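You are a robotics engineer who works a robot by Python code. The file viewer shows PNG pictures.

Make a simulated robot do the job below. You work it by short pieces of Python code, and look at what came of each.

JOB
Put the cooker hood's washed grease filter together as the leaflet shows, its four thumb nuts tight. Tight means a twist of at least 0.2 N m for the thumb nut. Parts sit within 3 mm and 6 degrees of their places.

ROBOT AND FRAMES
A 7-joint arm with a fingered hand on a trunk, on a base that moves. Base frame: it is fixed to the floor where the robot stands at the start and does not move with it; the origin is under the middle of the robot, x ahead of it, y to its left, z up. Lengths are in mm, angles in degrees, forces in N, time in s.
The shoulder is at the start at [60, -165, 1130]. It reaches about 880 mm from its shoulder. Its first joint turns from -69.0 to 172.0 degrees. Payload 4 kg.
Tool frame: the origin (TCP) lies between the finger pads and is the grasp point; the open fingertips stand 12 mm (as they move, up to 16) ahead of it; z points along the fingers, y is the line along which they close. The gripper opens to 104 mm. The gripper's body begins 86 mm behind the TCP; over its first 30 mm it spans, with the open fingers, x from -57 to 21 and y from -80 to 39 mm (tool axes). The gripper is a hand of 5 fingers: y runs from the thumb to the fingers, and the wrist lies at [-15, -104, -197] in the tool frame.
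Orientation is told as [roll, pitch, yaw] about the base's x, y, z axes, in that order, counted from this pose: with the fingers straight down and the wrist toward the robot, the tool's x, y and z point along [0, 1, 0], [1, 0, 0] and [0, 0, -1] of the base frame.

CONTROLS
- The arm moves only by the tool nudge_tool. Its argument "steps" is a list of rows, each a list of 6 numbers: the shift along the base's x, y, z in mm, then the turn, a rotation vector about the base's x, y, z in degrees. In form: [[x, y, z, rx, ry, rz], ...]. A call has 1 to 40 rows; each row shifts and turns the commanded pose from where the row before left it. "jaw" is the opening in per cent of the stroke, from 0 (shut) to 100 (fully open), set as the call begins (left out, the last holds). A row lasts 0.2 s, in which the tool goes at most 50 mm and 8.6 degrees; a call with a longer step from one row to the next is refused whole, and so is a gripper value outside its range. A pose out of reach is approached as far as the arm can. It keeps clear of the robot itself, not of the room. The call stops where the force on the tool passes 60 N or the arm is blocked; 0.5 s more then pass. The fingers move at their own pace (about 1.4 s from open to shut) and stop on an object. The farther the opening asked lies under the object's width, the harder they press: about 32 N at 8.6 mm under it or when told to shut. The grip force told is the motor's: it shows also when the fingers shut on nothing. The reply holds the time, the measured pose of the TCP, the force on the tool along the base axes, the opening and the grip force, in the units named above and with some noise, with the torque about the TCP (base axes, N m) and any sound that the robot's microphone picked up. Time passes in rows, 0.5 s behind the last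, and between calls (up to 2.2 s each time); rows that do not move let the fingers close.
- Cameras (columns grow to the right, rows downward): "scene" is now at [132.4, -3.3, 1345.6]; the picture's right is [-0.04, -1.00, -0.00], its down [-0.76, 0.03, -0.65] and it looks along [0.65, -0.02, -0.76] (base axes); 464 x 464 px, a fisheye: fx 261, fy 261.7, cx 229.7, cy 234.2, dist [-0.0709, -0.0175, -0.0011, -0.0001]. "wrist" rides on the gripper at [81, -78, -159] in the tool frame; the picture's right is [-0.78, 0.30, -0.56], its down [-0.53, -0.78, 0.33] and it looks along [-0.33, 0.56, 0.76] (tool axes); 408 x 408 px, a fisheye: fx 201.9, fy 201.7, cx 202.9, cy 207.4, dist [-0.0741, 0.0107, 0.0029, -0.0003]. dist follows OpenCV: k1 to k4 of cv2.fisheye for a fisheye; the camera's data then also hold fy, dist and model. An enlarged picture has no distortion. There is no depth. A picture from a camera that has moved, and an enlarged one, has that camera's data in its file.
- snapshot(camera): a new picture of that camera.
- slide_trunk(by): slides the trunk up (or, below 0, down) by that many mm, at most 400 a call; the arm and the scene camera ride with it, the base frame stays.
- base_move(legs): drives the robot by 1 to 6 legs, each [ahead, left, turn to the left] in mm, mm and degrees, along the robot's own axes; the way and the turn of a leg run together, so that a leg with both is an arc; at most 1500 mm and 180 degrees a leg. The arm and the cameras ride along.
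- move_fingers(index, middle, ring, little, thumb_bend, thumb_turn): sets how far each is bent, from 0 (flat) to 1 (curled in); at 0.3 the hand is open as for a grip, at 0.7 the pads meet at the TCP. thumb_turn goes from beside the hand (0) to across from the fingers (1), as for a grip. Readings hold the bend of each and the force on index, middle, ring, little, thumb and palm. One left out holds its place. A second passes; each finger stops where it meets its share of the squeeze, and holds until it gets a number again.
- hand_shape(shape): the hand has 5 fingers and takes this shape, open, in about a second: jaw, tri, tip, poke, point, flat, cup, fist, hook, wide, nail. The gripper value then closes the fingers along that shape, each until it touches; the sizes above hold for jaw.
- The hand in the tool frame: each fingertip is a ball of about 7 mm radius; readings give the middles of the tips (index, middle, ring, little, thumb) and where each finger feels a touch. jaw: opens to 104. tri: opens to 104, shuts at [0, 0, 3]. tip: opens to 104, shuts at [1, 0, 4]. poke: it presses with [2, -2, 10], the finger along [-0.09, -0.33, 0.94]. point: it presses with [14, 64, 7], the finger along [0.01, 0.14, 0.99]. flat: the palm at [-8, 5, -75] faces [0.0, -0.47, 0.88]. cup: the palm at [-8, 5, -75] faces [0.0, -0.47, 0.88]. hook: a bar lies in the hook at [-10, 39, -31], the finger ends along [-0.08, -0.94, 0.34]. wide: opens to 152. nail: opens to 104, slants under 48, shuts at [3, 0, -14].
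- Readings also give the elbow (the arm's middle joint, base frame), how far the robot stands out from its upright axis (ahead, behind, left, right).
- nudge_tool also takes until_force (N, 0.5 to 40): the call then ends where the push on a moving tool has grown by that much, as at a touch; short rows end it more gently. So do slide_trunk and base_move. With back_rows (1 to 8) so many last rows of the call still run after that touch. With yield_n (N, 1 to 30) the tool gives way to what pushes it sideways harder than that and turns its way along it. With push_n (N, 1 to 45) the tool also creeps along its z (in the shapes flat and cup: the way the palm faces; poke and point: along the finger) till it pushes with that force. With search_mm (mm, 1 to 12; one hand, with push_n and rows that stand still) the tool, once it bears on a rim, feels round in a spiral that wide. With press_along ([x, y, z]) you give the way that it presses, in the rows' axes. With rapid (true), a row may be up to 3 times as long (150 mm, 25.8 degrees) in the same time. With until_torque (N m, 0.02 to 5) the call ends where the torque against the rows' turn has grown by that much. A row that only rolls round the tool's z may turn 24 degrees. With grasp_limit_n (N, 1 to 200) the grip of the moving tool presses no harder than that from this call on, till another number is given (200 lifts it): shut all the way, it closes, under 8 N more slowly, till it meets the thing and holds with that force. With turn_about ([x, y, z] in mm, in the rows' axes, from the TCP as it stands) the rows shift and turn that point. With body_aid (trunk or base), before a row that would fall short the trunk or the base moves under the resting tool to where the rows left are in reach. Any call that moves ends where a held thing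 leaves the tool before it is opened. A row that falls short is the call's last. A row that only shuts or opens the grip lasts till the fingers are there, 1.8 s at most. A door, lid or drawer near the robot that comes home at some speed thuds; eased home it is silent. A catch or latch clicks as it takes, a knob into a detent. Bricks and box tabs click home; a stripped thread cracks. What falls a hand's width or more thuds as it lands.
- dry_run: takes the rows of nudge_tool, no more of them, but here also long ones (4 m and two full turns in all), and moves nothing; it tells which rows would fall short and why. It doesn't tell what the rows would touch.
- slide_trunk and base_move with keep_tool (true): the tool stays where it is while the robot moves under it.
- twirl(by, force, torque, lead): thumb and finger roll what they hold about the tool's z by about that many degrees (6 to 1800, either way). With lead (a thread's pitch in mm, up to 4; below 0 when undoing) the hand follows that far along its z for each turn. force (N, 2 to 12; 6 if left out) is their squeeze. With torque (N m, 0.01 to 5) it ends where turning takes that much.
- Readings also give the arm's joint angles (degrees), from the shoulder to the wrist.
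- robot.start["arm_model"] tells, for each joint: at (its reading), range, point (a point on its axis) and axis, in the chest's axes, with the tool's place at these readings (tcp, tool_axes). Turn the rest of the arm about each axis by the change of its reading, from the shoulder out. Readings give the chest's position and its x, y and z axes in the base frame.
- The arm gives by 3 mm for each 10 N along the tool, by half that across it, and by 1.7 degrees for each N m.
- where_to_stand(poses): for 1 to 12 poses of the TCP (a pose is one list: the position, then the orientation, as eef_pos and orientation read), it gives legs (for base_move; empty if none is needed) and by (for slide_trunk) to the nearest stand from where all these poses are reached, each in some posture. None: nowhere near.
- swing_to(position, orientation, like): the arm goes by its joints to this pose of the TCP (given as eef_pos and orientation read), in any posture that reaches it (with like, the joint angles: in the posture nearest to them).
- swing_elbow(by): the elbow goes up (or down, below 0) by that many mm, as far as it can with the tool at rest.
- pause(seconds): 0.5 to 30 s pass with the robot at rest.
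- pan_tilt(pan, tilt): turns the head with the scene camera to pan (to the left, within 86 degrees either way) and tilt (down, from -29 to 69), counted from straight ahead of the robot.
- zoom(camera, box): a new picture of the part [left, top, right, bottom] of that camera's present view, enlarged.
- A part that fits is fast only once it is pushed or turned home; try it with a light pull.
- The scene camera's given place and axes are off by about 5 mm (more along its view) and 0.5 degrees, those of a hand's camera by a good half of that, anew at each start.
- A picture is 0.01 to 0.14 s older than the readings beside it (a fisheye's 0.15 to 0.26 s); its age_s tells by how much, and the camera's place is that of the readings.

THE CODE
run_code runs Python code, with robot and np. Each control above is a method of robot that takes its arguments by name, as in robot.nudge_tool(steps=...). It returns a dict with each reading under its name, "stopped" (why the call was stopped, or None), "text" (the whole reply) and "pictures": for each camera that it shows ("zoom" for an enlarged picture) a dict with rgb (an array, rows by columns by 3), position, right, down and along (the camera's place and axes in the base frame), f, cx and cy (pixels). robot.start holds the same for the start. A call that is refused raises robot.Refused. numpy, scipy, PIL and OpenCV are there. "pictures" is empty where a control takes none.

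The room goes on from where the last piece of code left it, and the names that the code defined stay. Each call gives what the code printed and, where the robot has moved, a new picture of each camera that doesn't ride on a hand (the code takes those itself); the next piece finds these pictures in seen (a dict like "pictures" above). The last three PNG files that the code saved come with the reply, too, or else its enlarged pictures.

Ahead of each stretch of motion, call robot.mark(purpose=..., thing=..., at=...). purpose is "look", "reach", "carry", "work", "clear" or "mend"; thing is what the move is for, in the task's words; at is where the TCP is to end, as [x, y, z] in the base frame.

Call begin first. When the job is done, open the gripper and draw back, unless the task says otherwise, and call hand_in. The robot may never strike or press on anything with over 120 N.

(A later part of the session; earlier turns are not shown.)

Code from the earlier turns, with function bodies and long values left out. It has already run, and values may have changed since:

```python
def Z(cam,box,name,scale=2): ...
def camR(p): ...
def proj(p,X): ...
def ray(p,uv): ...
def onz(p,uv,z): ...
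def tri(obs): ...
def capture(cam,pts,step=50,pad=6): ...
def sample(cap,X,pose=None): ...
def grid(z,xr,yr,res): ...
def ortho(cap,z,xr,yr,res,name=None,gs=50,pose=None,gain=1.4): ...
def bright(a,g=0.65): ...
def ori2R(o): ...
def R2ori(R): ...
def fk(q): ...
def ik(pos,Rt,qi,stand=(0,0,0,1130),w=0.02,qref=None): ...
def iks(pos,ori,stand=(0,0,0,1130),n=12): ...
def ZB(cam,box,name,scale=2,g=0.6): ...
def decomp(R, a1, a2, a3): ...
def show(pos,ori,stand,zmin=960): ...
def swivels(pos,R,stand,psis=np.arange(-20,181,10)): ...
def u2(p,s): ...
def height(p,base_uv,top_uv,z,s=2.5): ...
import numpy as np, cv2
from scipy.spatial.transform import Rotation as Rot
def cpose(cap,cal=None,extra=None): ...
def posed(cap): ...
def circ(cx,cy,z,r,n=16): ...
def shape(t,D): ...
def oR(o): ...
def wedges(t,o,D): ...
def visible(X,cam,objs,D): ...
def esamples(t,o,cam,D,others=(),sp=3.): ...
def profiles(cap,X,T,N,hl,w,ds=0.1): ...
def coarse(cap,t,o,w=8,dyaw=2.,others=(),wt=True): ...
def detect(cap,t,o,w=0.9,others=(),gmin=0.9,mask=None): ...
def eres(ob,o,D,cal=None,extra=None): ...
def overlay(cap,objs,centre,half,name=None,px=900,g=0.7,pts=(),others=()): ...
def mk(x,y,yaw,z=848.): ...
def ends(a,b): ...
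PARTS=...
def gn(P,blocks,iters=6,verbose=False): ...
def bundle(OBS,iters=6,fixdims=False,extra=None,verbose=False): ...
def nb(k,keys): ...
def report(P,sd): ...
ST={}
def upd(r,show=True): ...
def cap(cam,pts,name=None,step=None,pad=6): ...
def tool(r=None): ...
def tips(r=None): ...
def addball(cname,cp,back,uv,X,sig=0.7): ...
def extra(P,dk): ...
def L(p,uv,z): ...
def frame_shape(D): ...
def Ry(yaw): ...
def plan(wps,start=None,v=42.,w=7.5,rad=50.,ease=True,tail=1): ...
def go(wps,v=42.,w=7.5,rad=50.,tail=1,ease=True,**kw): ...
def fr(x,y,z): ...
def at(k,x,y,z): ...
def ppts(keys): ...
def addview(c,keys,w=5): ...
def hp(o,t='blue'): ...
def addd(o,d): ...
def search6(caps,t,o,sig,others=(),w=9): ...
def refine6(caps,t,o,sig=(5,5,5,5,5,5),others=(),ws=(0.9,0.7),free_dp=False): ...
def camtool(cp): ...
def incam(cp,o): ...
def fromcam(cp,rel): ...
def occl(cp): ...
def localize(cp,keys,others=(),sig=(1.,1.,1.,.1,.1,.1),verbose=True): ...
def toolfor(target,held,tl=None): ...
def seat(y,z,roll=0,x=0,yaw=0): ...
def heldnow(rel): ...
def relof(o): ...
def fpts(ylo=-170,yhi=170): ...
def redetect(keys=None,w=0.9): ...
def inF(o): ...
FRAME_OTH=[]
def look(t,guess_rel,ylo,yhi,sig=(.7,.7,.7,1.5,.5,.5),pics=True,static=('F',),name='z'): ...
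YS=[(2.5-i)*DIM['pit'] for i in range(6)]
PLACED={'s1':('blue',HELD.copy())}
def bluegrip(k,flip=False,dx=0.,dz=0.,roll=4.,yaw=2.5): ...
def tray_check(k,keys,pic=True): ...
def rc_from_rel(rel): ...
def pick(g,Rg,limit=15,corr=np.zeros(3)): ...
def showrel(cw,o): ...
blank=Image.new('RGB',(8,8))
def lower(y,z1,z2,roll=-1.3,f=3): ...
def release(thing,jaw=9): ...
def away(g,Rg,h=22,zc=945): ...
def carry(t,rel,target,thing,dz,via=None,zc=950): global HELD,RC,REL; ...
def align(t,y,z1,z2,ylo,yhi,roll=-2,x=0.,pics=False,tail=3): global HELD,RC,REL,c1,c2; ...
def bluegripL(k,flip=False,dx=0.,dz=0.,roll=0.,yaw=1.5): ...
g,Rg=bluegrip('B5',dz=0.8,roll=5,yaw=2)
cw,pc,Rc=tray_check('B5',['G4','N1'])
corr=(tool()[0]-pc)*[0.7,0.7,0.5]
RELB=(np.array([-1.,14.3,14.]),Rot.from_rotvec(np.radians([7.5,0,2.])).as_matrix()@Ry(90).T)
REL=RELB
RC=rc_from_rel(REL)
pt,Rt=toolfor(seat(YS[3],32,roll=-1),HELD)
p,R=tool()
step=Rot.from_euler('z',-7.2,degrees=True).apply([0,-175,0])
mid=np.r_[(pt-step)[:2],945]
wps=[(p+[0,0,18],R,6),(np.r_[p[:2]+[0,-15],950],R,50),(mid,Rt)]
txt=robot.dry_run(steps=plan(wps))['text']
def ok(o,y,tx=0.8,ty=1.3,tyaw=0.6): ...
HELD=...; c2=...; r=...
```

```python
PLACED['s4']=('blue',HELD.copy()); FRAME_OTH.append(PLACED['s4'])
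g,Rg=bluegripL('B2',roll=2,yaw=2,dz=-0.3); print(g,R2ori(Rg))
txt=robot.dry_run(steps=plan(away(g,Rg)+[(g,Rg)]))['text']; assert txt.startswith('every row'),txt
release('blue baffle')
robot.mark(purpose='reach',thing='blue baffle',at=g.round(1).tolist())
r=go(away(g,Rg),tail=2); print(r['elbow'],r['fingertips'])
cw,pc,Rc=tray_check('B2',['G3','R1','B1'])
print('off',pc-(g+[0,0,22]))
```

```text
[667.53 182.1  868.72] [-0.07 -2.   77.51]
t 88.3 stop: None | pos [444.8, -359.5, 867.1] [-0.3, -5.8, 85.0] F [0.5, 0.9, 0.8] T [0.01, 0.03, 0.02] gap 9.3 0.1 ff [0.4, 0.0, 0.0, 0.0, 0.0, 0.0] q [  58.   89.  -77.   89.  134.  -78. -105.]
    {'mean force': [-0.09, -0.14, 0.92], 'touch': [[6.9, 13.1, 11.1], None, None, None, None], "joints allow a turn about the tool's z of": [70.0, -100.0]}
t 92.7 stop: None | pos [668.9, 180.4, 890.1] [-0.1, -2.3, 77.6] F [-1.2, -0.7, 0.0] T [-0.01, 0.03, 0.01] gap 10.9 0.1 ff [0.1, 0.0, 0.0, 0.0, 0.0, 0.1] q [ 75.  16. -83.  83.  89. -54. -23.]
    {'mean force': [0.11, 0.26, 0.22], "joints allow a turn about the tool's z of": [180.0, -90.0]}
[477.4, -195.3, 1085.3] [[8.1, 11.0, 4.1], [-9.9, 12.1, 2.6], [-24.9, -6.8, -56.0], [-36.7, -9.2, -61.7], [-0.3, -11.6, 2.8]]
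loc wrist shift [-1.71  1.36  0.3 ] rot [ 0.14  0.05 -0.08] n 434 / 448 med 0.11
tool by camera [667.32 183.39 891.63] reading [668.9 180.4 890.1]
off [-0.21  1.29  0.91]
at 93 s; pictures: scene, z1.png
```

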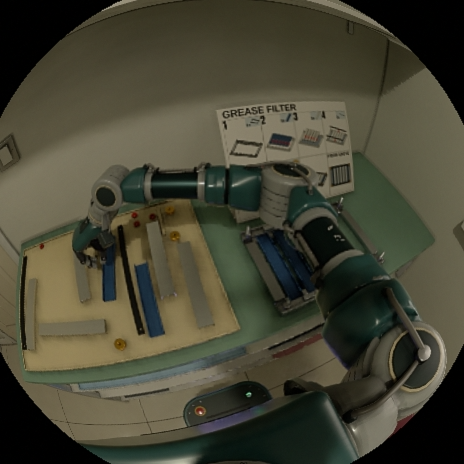

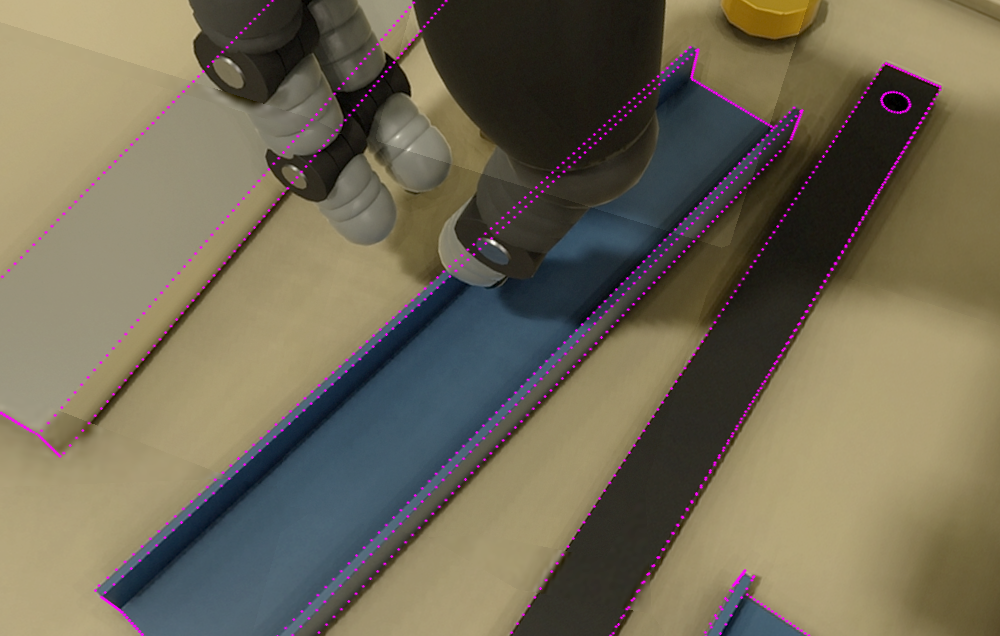

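```python
corr=(tool()[0]-pc)*[0.7,0.7,0.5]
a=(g+corr+[0,0,4],Rg); b=(g+corr-[0,0,1.5],Rg)
r=upd(robot.nudge_tool(steps=plan([a],v=5,ease=False,tail=0)+plan([b],start=a,v=1.5,ease=False,tail=0),until_force=2))
r=upd(robot.nudge_tool(steps=[[0,0,0.4,0,0,0],[0]*6,[0]*6],jaw=0,grasp_limit_n=15)); print(r['fingertips'])
cw=cap('wrist',np.r_[ppts(['B2']),tips()[[0,1,4]]],step=70); overlay(cw,[PARTS['B2']],tool()[0],(70,50),'z1.png',1000);
```

```text
t 95.0 stop: stopped in row 8: the force on the tool changed by as much as was asked; the commanded pose now lies on the row's line, as far along as the tool got | pos [668.4, 180.7, 869.7] [0.1, -2.0, 77.7] F [-0.5, -0.7, 2.7] T [-0.07, 0.02, 0.02] gap 8.4 0.0 ff [0.0, 0.0, 0.0, 0.0, 2.2, 0.1] q [ 74.  15. -85.  82.  89. -52. -24.]
    {'touch': [None, None, None, None, [4.0, -16.3, 12.7]], "joints allow a turn about the tool's z of": [180.0, -80.0], 'stopped in row 8': "the force on the tool changed by as much as was asked; the commanded pose now lies on the row's line, as far along as the tool got"}
t 96.5 stop: None | pos [668.2, 181.0, 869.3] [0.1, -2.0, 77.7] F [0.0, -0.6, 0.1] T [0.01, -0.01, 0.02] gap 0.0 15.1 ff [7.1, 6.8, 0.0, 0.0, 13.9, 0.1] q [ 74.  15. -85.  82.  89. -52. -24.]
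    {'mean force': [-0.01, -0.03, 0.54], 'touch': [[8.2, 1.6, 3.5], [-8.5, 0.7, 2.9], None, None, [-0.2, -0.9, 3.1]], "joints allow a turn about the tool's z of": [180.0, -80.0]}
[[8.2, 5.6, 3.8], [-9.1, 5.8, 3.2], [-24.6, -6.5, -61.7], [-35.9, -8.6, -68.1], [0.5, -6.2, 3.3]]
at 96 s; pictures: scene, z1.png
```

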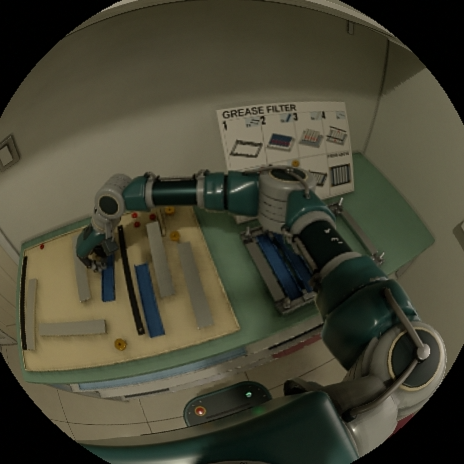

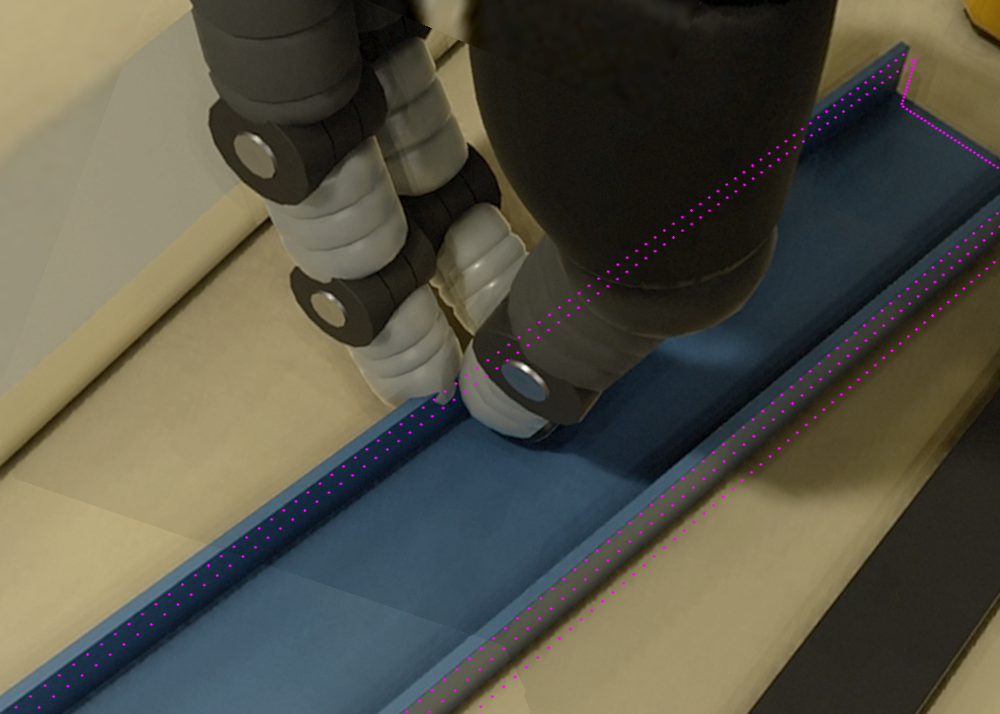

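```python
relL=relof(PARTS['B2'][1]); relL=(np.array([0.5,-16.3,12.3]),relL[1]); print(relL[0])
r=carry('blue',relL,seat(YS[5],33,roll=0),'blue baffle',29)
HELD,c2,c1=look('blue',RC,-170,0,sig=(1.5,1.5,1.5,3.5,1,2.)); showrel(c2,HELD)
```

```text
[  0.5 -16.3  12.3]
t 101.0 stop: None | pos [438.9, -418.1, 897.1] [0.5, -1.9, 84.5] F [0.2, 0.8, 0.3] T [-0.04, 0.0, 0.02] gap 0.0 15.0 ff [6.8, 7.0, 0.0, 0.0, 14.0, 0.0] q [  58.   89.  -70.   82.  130.  -86. -105.]
    {'mean force': [0.27, 0.05, -0.78], 'touch': [[7.7, 2.0, 4.1], [-9.6, 1.8, 3.1], None, None, [0.2, -1.0, 3.0]], "joints allow a turn about the tool's z of": [80.0, -90.0]}
loc wrist shift [ 1.49  1.78 -1.82] rot [-0.03 -0.02 -0.03] n 283 / 311 med 0.13
loc scene shift [-0.36 -0.08  0.09] rot [ 0.02 -0.06  0.01] n 505 / 528 med 0.09
held in frame [   1.32 -112.54   32.53   -0.02   -1.03   -0.18] [0.06 0.09 0.09 0.26 0.08 0.07] [(117, 177, 0.09), (90, 168, 0.1)]
in hand [ -0.32 -15.54  12.08] [ 1.88 -1.27  2.05]
at 101 s; pictures: scene, z1.png, z2.png
```

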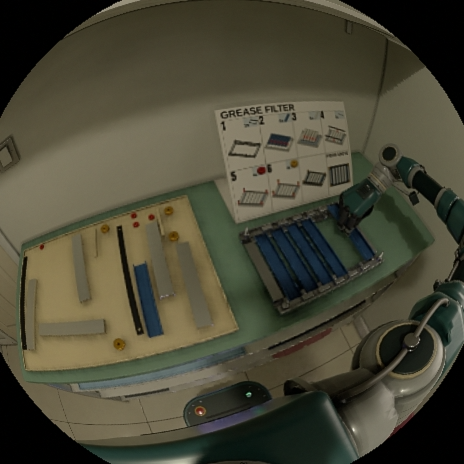

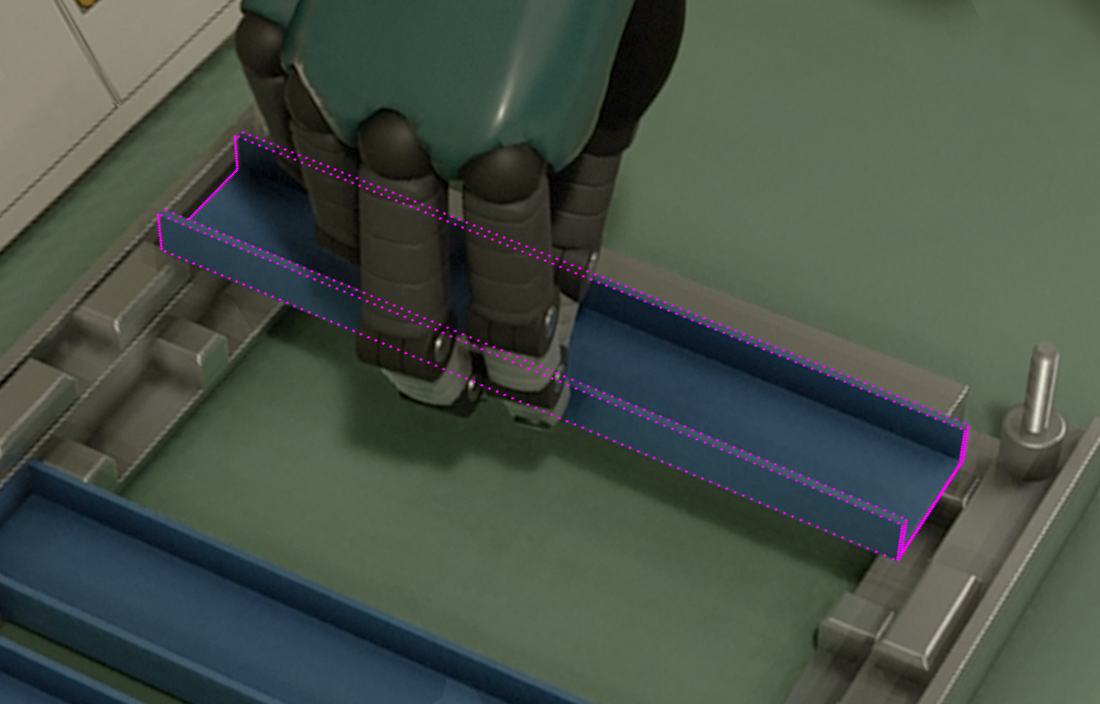

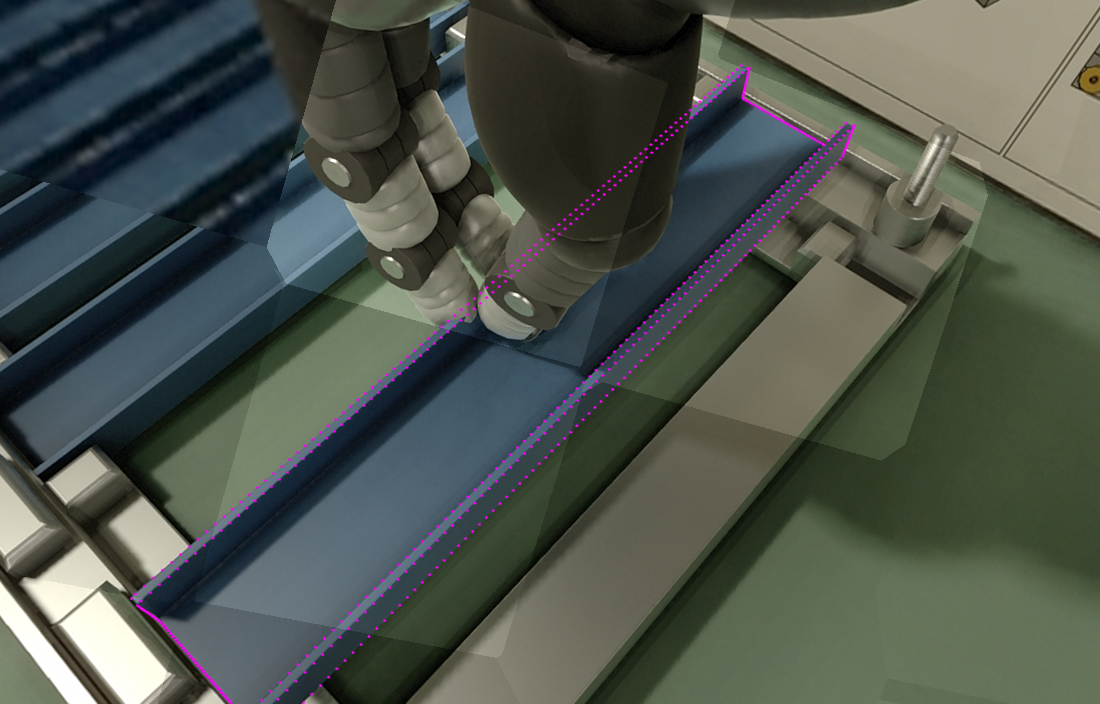

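```python
align('blue',YS[5],28,20.5,-170,0,roll=0)
if ok(HELD,YS[5]):
    r=lower(YS[5]+0.1,18.5,3.2,roll=0)
    HELD,c2,c1=look('blue',RC,-170,0,sig=(.7,.7,1.5,2.5,1.5,.7),pics=False); showrel(c2,HELD)
    overlay(c1,[('blue',HELD)],HELD[:3],(125,80),'z1.png',1100,others=[PARTS['F']]+FRAME_OTH);
```

```text
t 102.5 stop: None | pos [437.0, -418.0, 885.0] [1.0, -2.0, 84.7] F [0.1, -0.3, 0.1] T [0.03, 0.02, 0.01] gap 0.0 15.3 ff [6.8, 6.8, 0.1, 0.0, 13.6, 0.0] q [  57.   88.  -71.   80.  130.  -86. -106.]
    {'mean force': [0.42, -0.01, -0.56], 'touch': [[7.7, 2.2, 4.2], [-8.8, 0.4, 2.9], None, None, [0.4, -0.9, 3.2]], "joints allow a turn about the tool's z of": [80.0, -90.0]}
loc wrist shift [ 0.38  0.85 -1.34] rot [-0.06 -0.03 -0.08] n 277 / 292 med 0.11
loc scene shift [-0.41 -0.11  0.1 ] rot [ 0.02 -0.06  0.  ] n 503 / 528 med 0.09
held in frame [  -0.24 -113.66   19.48    0.01   -0.17   -0.  ] [0.06 0.08 0.09 0.26 0.08 0.07] [(119, 177, 0.11), (89, 168, 0.06)]
in hand [ -0.39 -15.58  12.25] [ 1.88 -1.22  2.12]
t 104.3 stop: None | pos [438.1, -420.2, 870.3] [0.9, -2.0, 84.7] F [-0.4, 0.7, 0.2] T [0.0, -0.01, -0.01] gap 0.0 15.0 ff [6.8, 6.8, 0.1, 0.1, 13.8, 0.1] q [  55.   87.  -72.   79.  130.  -84. -108.]
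    {'touch': [[8.2, 2.3, 3.6], [-9.5, 0.8, 2.9], None, None, [-0.5, -1.3, 2.3]], "joints allow a turn about the tool's z of": [80.0, -90.0]}
loc wrist shift [ 0.44  1.56 -0.17] rot [-0.09 -0.01 -0.07] n 285 / 293 med 0.13
loc scene shift [-0.44 -0.16  0.12] rot [ 0.03 -0.08  0.01] n 523 / 541 med 0.09
held in frame [  -0.5  -114.62    5.45   -0.07   -0.89   -0.15] [0.09 0.09 0.11 0.26 0.11 0.08] [(67, 135, 0.08), (85, 161, 0.06)]
in hand [  0.84 -15.55  12.41] [ 2.01 -1.94  2.28]
at 104 s; pictures: scene, z1.png
```

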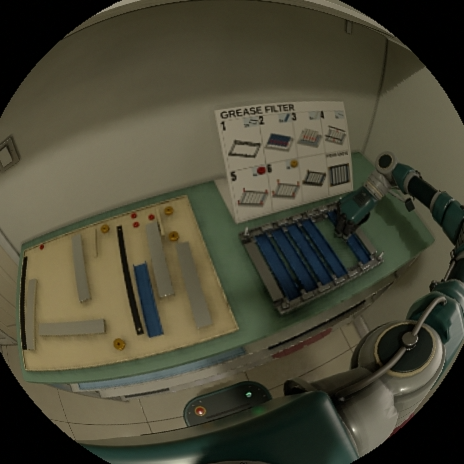

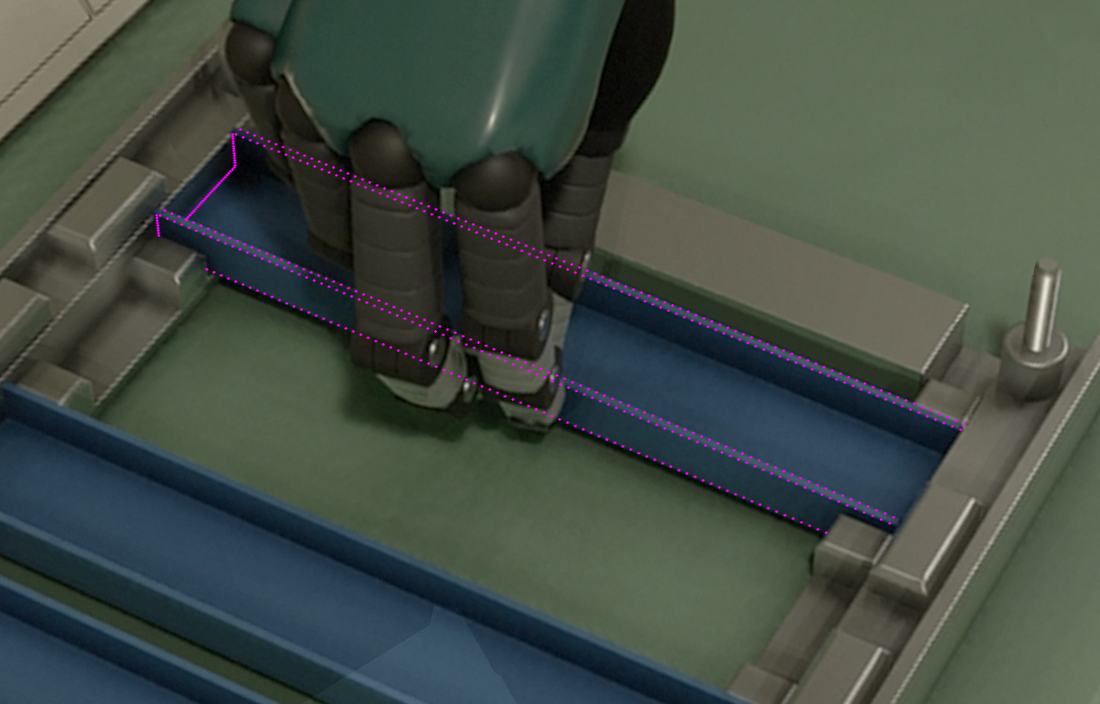

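```python
r=upd(robot.nudge_tool(steps=[[-0.5,0.1,-0.8,0,0.4,0],[-0.4,0.1,-0.8,0,0.4,0]]))
release('blue baffle',jaw=7)
cw=cap('wrist',np.r_[hp(HELD),fpts(-170,0)],step=65); cs=cap('scene',np.r_[hp(HELD),fpts(-170,60)],step=55)
def placed(cs_list,t,y,z,key=None,sig=(.4,.4,1.2,2,1.,.3)):
    g=seat(y,z); oth=[PARTS['F']]+[o for o in FRAME_OTH if abs(inF(o[1])[1]-y)>5 or o[0]!=t]
    o,sc=search6(cs_list,t,g,sig,others=oth); o,sd,q=refine6(cs_list,t,o,others=oth); print('placed',inF(o),sd,q); return o
for c in (cw,cs): localize(c,['F'],[('blue',HELD)]+FRAME_OTH)
o=placed([cw,cs],'blue',YS[5],4.2); blank.save('z1.png')
```

```text
t 105.0 stop: None | pos [436.8, -421.0, 869.2] [1.7, -2.0, 84.7] F [1.2, 0.0, 2.0] T [0.02, -0.01, 0.0] gap 0.0 14.7 ff [6.8, 6.9, 0.0, 0.1, 14.6, 0.0] q [  55.   87.  -72.   79.  129.  -85. -107.]
    {'touch': [[8.2, 1.8, 4.1], [-8.5, 0.5, 3.0], None, None, [0.3, -0.2, 2.8]], "joints allow a turn about the tool's z of": [80.0, -90.0]}
t 106.4 stop: None | pos [436.5, -420.9, 868.8] [1.9, -1.8, 84.8] F [-0.6, 1.1, 1.9] T [-0.05, 0.0, 0.01] gap 7.9 0.1 ff [0.0, 0.0, 0.0, 0.0, 2.2, 0.0] q [  55.   87.  -72.   79.  129.  -85. -107.]
    {'mean force': [0.09, 0.37, 2.21], 'touch': [None, None, None, None, [3.7, -12.7, 11.2]], "joints allow a turn about the tool's z of": [80.0, -90.0]}
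loc wrist shift [1.82 1.45 0.08] rot [-0.03 -0.03 -0.16] n 285 / 288 med 0.13
loc scene shift [-0.53 -0.19  0.16] rot [ 0.03 -0.08  0.01] n 524 / 543 med 0.09
placed [   0.1  -114.97    3.98   -0.11   -0.02   -0.01] [0.08 0.08 0.09 0.26 0.09 0.07] [(89, 160, 0.06), (73, 135, 0.09)]
at 106 s; pictures: scene, z1.png
```

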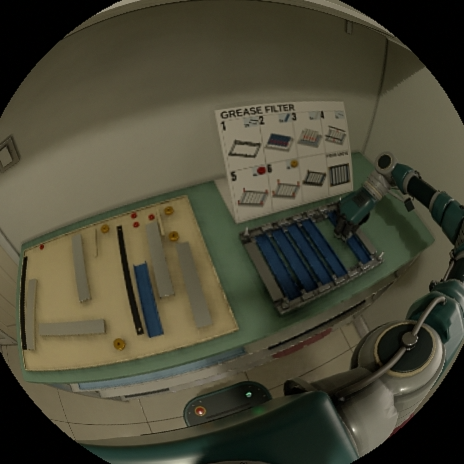

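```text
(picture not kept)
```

```python
PLACED['s6']=('blue',o.copy()); FRAME_OTH.append(PLACED['s6'])
ob=PARTS['B1'][1]; print('G1 corner in B1',(at('G1',-111,17,0)-ob[:3])@oR(ob))
g,Rg=bluegrip('B1',dx=-29,dz=0.8,roll=4,yaw=2)
robot.mark(purpose='reach',thing='blue baffle',at=g.round(1).tolist())
r=go(away(g,Rg),tail=2,jaw=9)
cw,pc,Rc=tray_check('B1',['R1','G1','N1'])
print('off',pc-(g+[0,0,22]))
```

```text
G1 corner in B1 [-13.43 -30.92   0.  ]
t 110.1 stop: None | pos [506.7, 86.2, 890.6] [-0.2, -4.1, 83.2] F [-0.1, 0.0, 0.2] T [-0.01, 0.01, 0.04] gap 8.1 0.0 ff [0.1, 0.0, 0.0, 0.0, 0.0, 0.1] q [ 68.  42. -82. 122.  82. -52. -15.]
    {'mean force': [0.05, 0.28, -0.25], "joints allow a turn about the tool's z of": [150.0, -180.0]}
loc wrist shift [-0.42  1.06 -0.26] rot [ 0.04 -0.01  0.04] n 257 / 287 med 0.09
tool by camera [506.36  86.97 891.11] reading [506.7  86.2 890.6]
off [-0.53  1.74  0.1 ]
at 110 s; pictures: scene, z1.png
```

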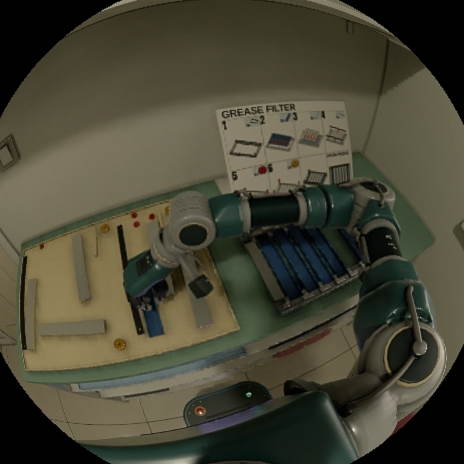

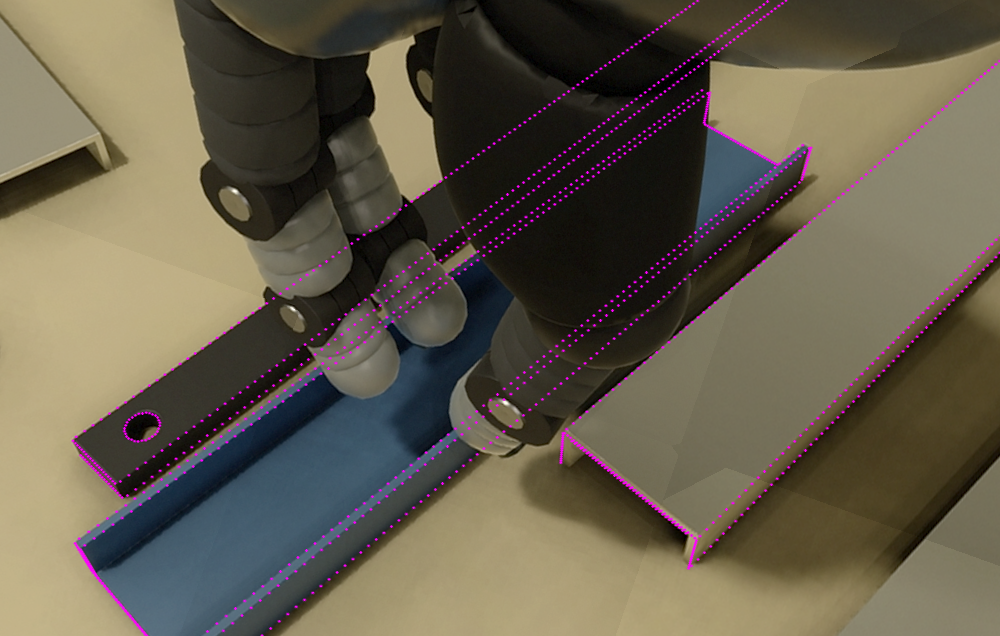

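```python
corr=(tool()[0]-pc)*[0.7,0.7,0.5]
r=pick(g,Rg,corr=corr); print(r['bend'])
assert ST['finger_force']>8 and ST['finger_gap']<4
rel=(np.array([-30.,14.5,14.]),Rot.from_rotvec(np.radians([7.5,-1,2.])).as_matrix()@Ry(90).T)
r=carry('blue',rel,seat(YS[4],36,roll=-8),'blue baffle',25); print(r['bend'])
HELD,c2,c1=look('blue',RC,-170,30,sig=(1.5,1.5,1.5,2.5,1.5,2.)); showrel(c2,HELD)
```

```text
t 112.2 stop: None | pos [507.5, 84.4, 869.2] [-0.2, -4.1, 83.1] F [-0.1, -0.1, -0.2] T [0.03, 0.01, -0.01] gap 8.1 0.0 ff [0.0, 0.0, 0.1, 0.1, 0.0, 0.1] q [ 67.  42. -85. 121.  81. -50. -16.]
    {"joints allow a turn about the tool's z of": [100.0, -180.0]}
t 113.3 stop: None | pos [507.6, 83.9, 869.1] [-0.2, -4.2, 83.0] F [0.6, -0.7, -0.3] T [-0.01, 0.01, -0.02] gap 0.3 15.5 ff [8.0, 5.7, 0.1, 0.0, 13.2, 0.0] q [ 67.  43. -85. 121.  81. -50. -16.]
    {'mean force': [-0.06, 0.04, 0.08], 'touch': [[8.6, 2.0, 4.3], [-8.7, 1.7, 2.7], None, None, [0.8, -1.1, 2.9]], "joints allow a turn about the tool's z of": [100.0, -180.0]}
[0.7, 0.71, 0.97, 0.99, 0.7, 1.0]
t 117.8 stop: None | pos [413.0, -398.9, 902.1] [1.3, 0.7, 84.8] F [-0.6, -0.5, -0.4] T [-0.01, 0.01, 0.01] gap 0.3 15.0 ff [7.1, 6.4, 0.0, 0.1, 13.6, 0.0] q [  60.   94.  -73.   91.  128.  -83. -101.]
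    {'mean force': [0.07, 0.04, -0.76], 'touch': [[9.2, 0.2, 3.1], [-9.1, 0.2, 2.4], None, None, [0.5, -1.4, 4.0]], "joints allow a turn about the tool's z of": [80.0, -100.0]}
[0.7, 0.7, 1.0, 1.0, 0.7, 1.0]
loc wrist shift [ 0.73  2.23 -2.42] rot [-0.02 -0.02 -0.09] n 269 / 306 med 0.09
loc scene shift [-0.56 -0.09 -0.19] rot [ 0.06 -0.07  0.  ] n 533 / 561 med 0.1
held in frame [ -0.12 -64.95  32.69  -7.71   4.16   5.39] [0.05 0.09 0.11 0.24 0.09 0.06] [(159, 178, 0.1), (75, 178, 0.06)]
in hand [-27.99  16.49  15.34] [ 7.04  2.66 -3.46]
at 118 s; pictures: scene, z1.png, z2.png
```

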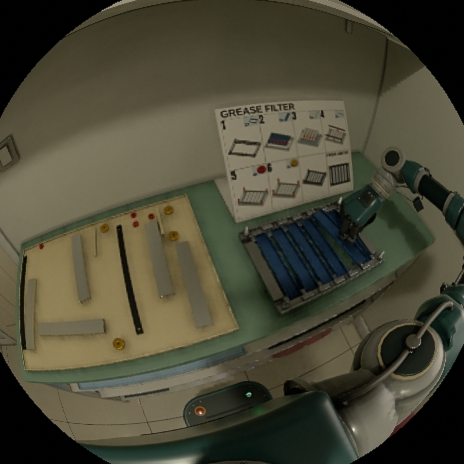

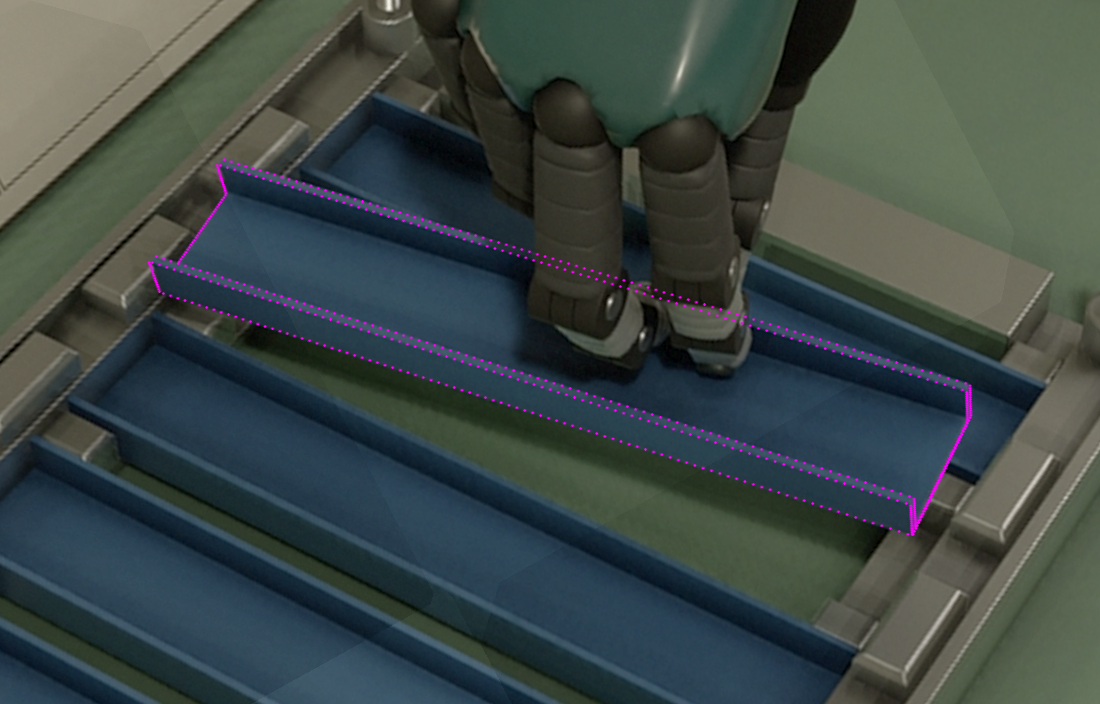

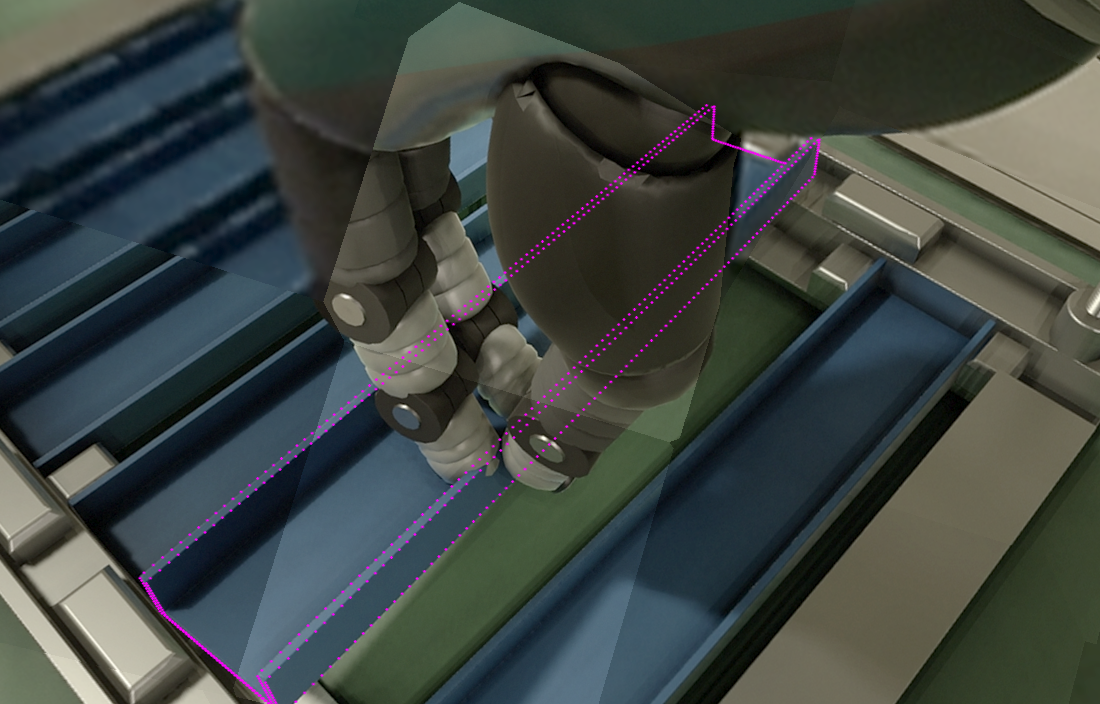

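```python
def seat(y,z,roll=0,x=0,yaw=0,pitch=0): return np.r_[fr(x,y,z),roll,pitch,PARTS['F'][1][5]+yaw]
def moveheld(targets,v=3,w=2.5,tail=3,**kw):
    rows=[]; st=None
    for i,tg in enumerate(targets):
        a=toolfor(tg,HELD); rows+=plan([a],start=st,v=v[i] if isinstance(v,(list,tuple)) else v,w=w,ease=False,tail=0); st=a
    return upd(robot.nudge_tool(steps=rows+[[0]*6]*tail,**kw))
def relook(t,ylo,yhi,sig=(.7,.7,1.,1.5,.7,1.),pics=False):
    global HELD,c1,c2,RC,REL
    HELD,c2,c1=look(t,RC,ylo,yhi,sig=sig,pics=pics); showrel(c2,HELD)
    if not pics: blank.save('z1.png')
    RC=incam(c2,HELD); REL=relof(HELD)
RC=incam(c2,HELD); REL=relof(HELD)
moveheld([seat(YS[4]-0.5,31,roll=-9,pitch=1),seat(YS[4]-0.5,23.5,roll=-9,pitch=1)],v=[3,4])
relook('blue',-170,30)
```

```text
t 119.5 stop: None | pos [410.5, -399.1, 891.6] [-1.8, 2.0, 79.3] F [0.5, 1.0, -0.3] T [0.01, 0.03, 0.01] gap 0.3 14.7 ff [7.0, 6.6, 0.0, 0.1, 13.5, 0.0] q [  58.   98.  -75.   95.  129.  -74. -101.]
    {'mean force': [0.0, -0.28, -0.55], 'touch': [[8.8, 0.1, 3.0], [-9.7, 1.8, 2.6], None, None, [-0.2, -1.2, 3.8]], "joints allow a turn about the tool's z of": [70.0, -100.0]}
loc wrist shift [ 1.45 -0.03 -0.88] rot [-0.02  0.04  0.03] n 273 / 278 med 0.09
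loc scene shift [-0.51 -0.03 -0.14] rot [ 0.05 -0.07  0.  ] n 549 / 568 med 0.1
held in frame [ -0.86 -68.82  24.09  -9.06   1.32   0.05] [0.06 0.09 0.12 0.26 0.09 0.06] [(156, 178, 0.09), (75, 178, 0.06)]
in hand [-27.99  16.41  15.51] [ 7.03  2.87 -3.51]
at 120 s; pictures: scene, z1.png
```

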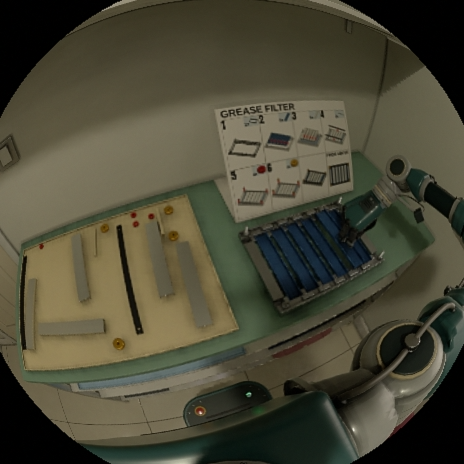

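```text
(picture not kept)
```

```python
moveheld([seat(YS[4]-0.3,23,roll=-9,pitch=1.1,x=-0.1),seat(YS[4]-0.3,7.5,roll=-9,pitch=1.1,x=-0.1)],v=[1,2.2],tail=1,until_force=2.5)
relook('blue',-170,30,sig=(.7,.7,1.5,2.5,1.5,.7),pics=True)
```

```text
t 121.7 stop: stopped in row 9: the force on the tool changed by as much as was asked; the commanded pose now lies on the row's line, as far along as the tool got | pos [411.6, -399.8, 882.2] [-1.8, 2.0, 79.4] F [-0.1, 0.0, -0.3] T [0.07, 0.01, 0.0] gap 0.3 15.0 ff [10.9, 6.9, 0.1, 0.1, 14.6, 0.1] q [  58.   98.  -76.   94.  129.  -74. -102.]
    {'touch': [[7.2, 0.9, 4.5], [-9.6, 0.9, 3.1], None, None, [0.6, -2.2, 3.2]], "joints allow a turn about the tool's z of": [70.0, -100.0], 'stopped in row 9': "the force on the tool changed by as much as was asked; the commanded pose now lies on the row's line, as far along as the tool got"}
loc wrist shift [0.79 1.1  0.5 ] rot [-0.02  0.06  0.  ] n 287 / 288 med 0.09
loc scene shift [-0.64 -0.02  0.09] rot [ 0.06 -0.08  0.  ] n 546 / 574 med 0.1
held in frame [  0.2  -67.64  16.38  -2.97   0.92   2.  ] [0.06 0.1  0.12 0.25 0.09 0.07] [(150, 176, 0.13), (75, 178, 0.08)]
in hand [-27.78  18.18  13.93] [ 1.05  2.56 -5.31]
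at 122 s; pictures: scene, z1.png, z2.png
```

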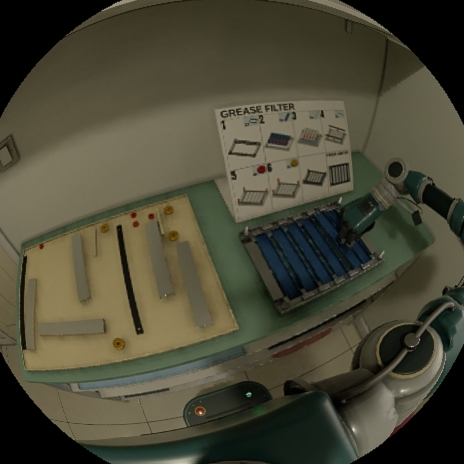

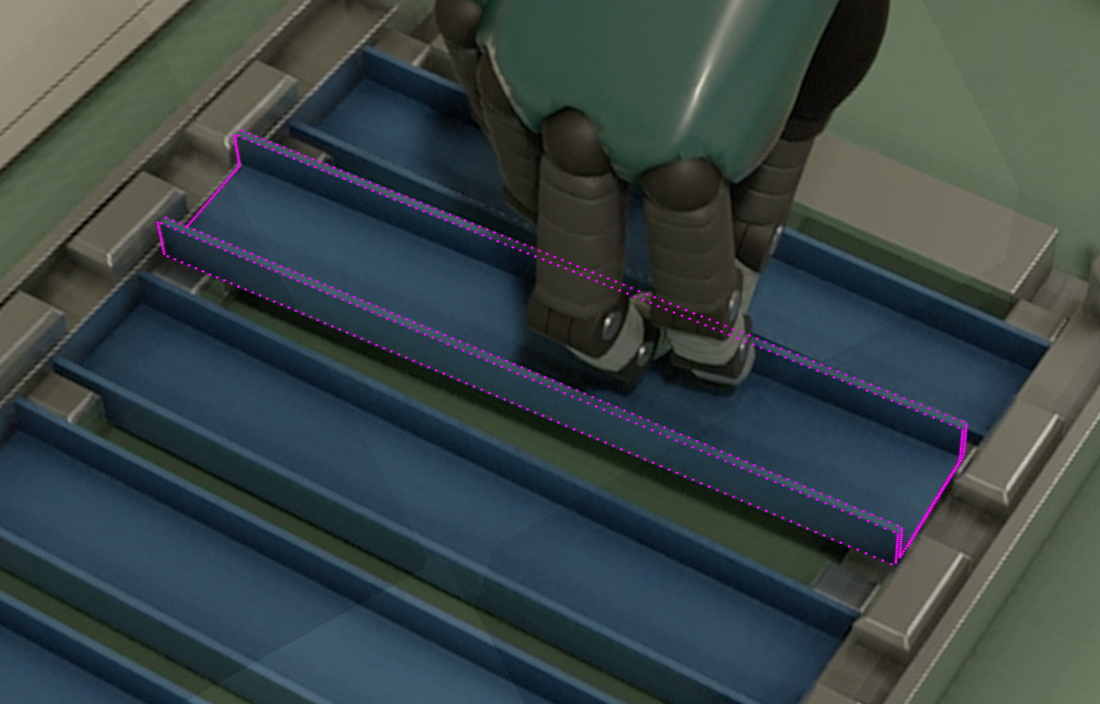

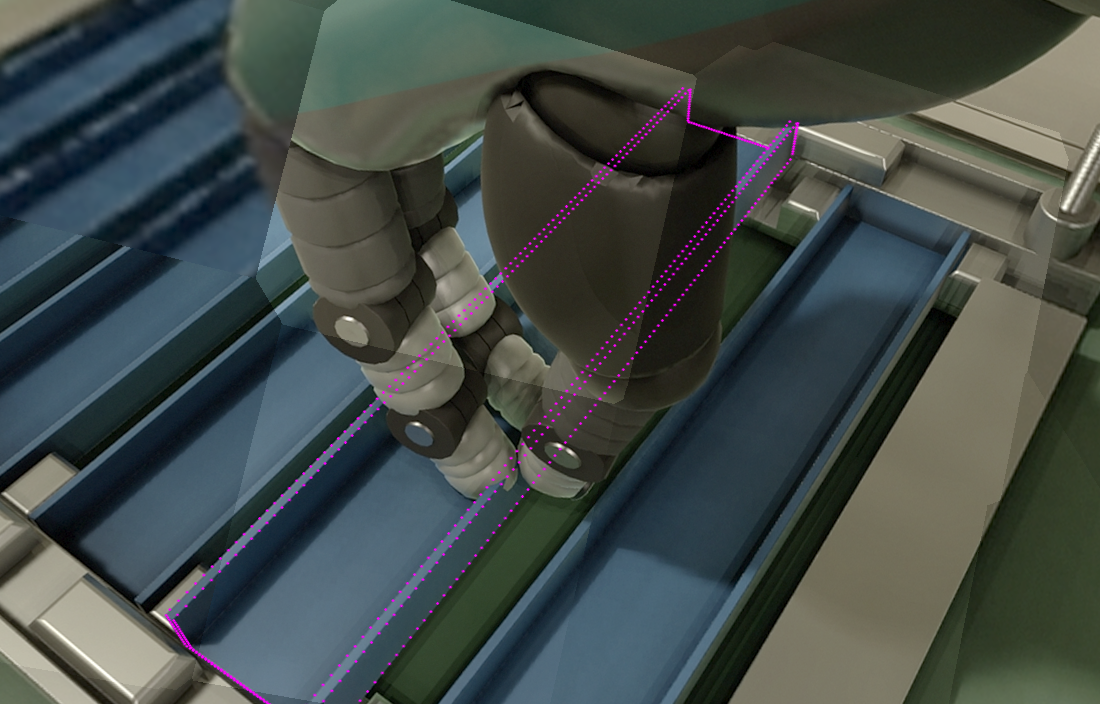

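```python
overlay(c2,[],fr(-95,-69,16),(32,32),'z1.png',1000); overlay(c1,[],fr(-95,-69,16),(32,25),'z2.png',900); overlay(c1,[],fr(95,-69,16),(32,25),'z3.png',900);
for k,(t,o) in PLACED.items(): print(k,inF(o))
```

```text
s1 [  0.33 115.28   4.1    0.12  -0.05   0.04]
s2 [-0.48 68.44  4.34 -0.81  0.02  0.03]
s3 [-0.46 23.33  4.39 -1.3  -0.14  0.12]
s4 [ -0.   -23.43   4.12  -0.74   0.     0.11]
s6 [   0.1  -114.97    3.98   -0.11   -0.02   -0.01]
at 122 s; pictures: z1.png, z2.png, z3.png
```

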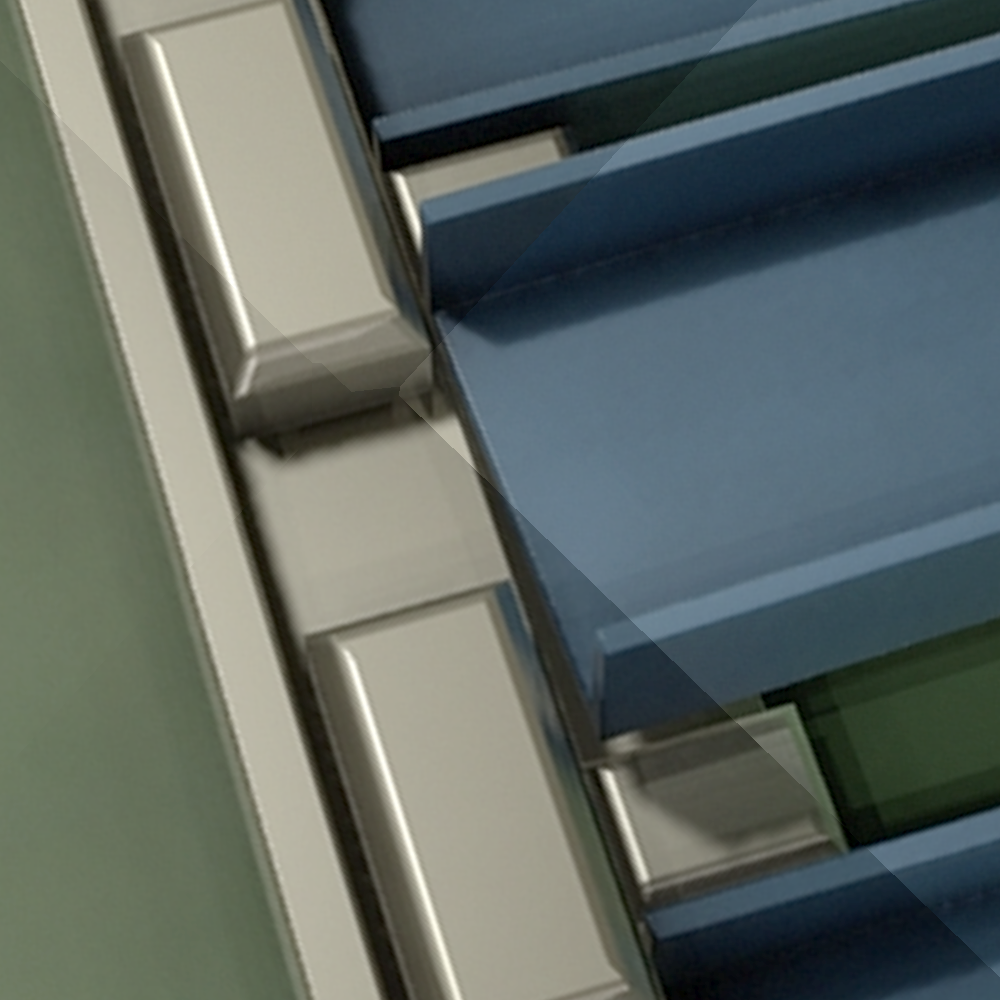

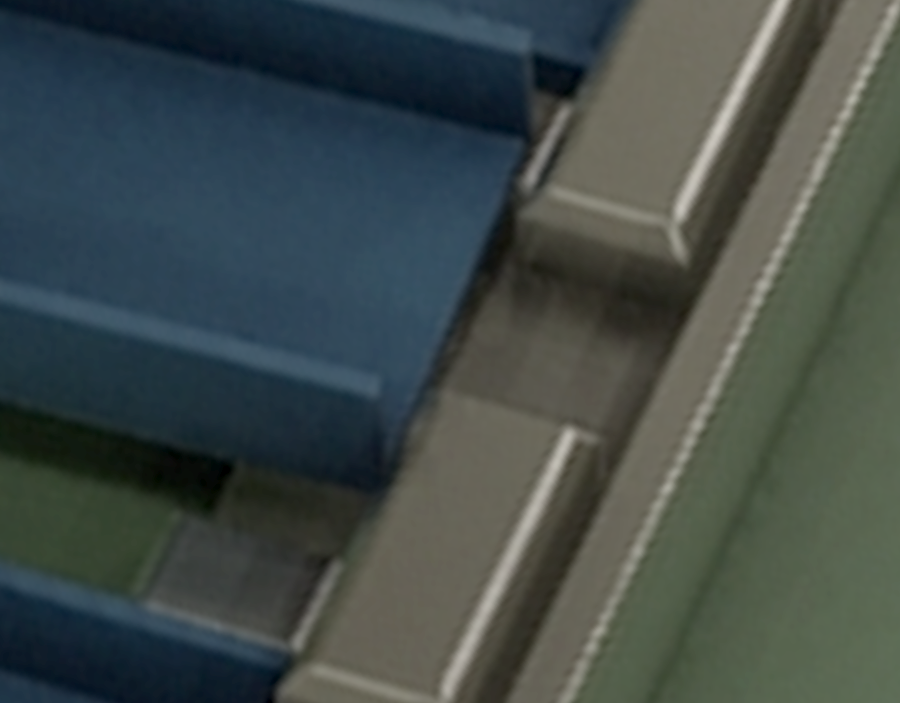

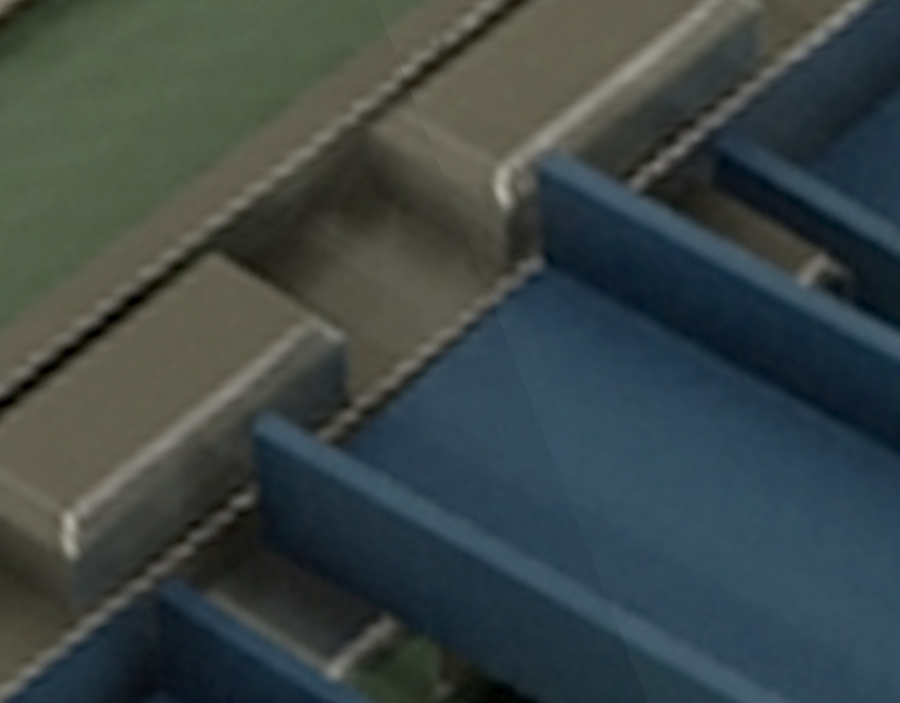

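```python
robot.mark(purpose='mend',thing='blue baffle',at=(tool()[0]+[0,0,5]).round(1).tolist())
moveheld([seat(YS[4]+0.8,21.5,roll=-3,pitch=1.6,x=0.3,yaw=1.5)],v=3,tail=3)
relook('blue',-170,30,sig=(.7,1,1.5,3,1.,1.5))
```

```text
t 122.9 stop: None | pos [410.3, -401.4, 887.1] [-1.3, 1.8, 78.6] F [0.4, -0.2, -0.8] T [-0.04, 0.0, 0.01] gap 0.3 15.4 ff [8.3, 6.6, 0.1, 0.0, 14.6, 0.0] q [  58.   98.  -75.   94.  130.  -74. -100.]
    {'mean force': [0.26, 0.2, -0.83], 'touch': [[9.1, -0.4, 4.2], [-8.4, 2.5, 3.2], None, None, [-0.2, -0.6, 3.0]], "joints allow a turn about the tool's z of": [70.0, -100.0]}
loc wrist shift [1.31 1.17 0.54] rot [-0.03  0.06 -0.05] n 260 / 259 med 0.09
loc scene shift [-0.5  -0.14 -0.15] rot [ 0.05 -0.07  0.  ] n 547 / 572 med 0.1
held in frame [ -1.21 -68.11  21.36  -5.99   1.79   2.14] [0.06 0.09 0.11 0.25 0.09 0.06] [(155, 178, 0.1), (75, 178, 0.07)]
in hand [-26.74  18.3   14.58] [ 4.29  2.67 -6.3 ]
at 123 s; pictures: scene, z1.png
```

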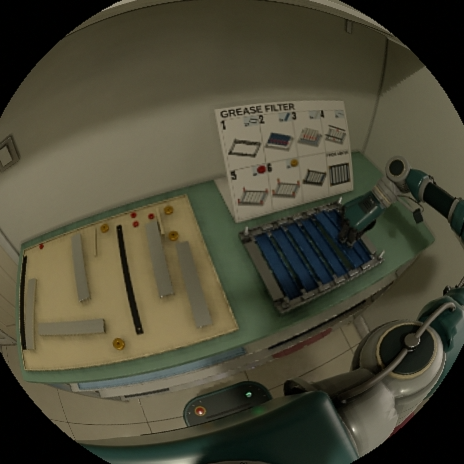

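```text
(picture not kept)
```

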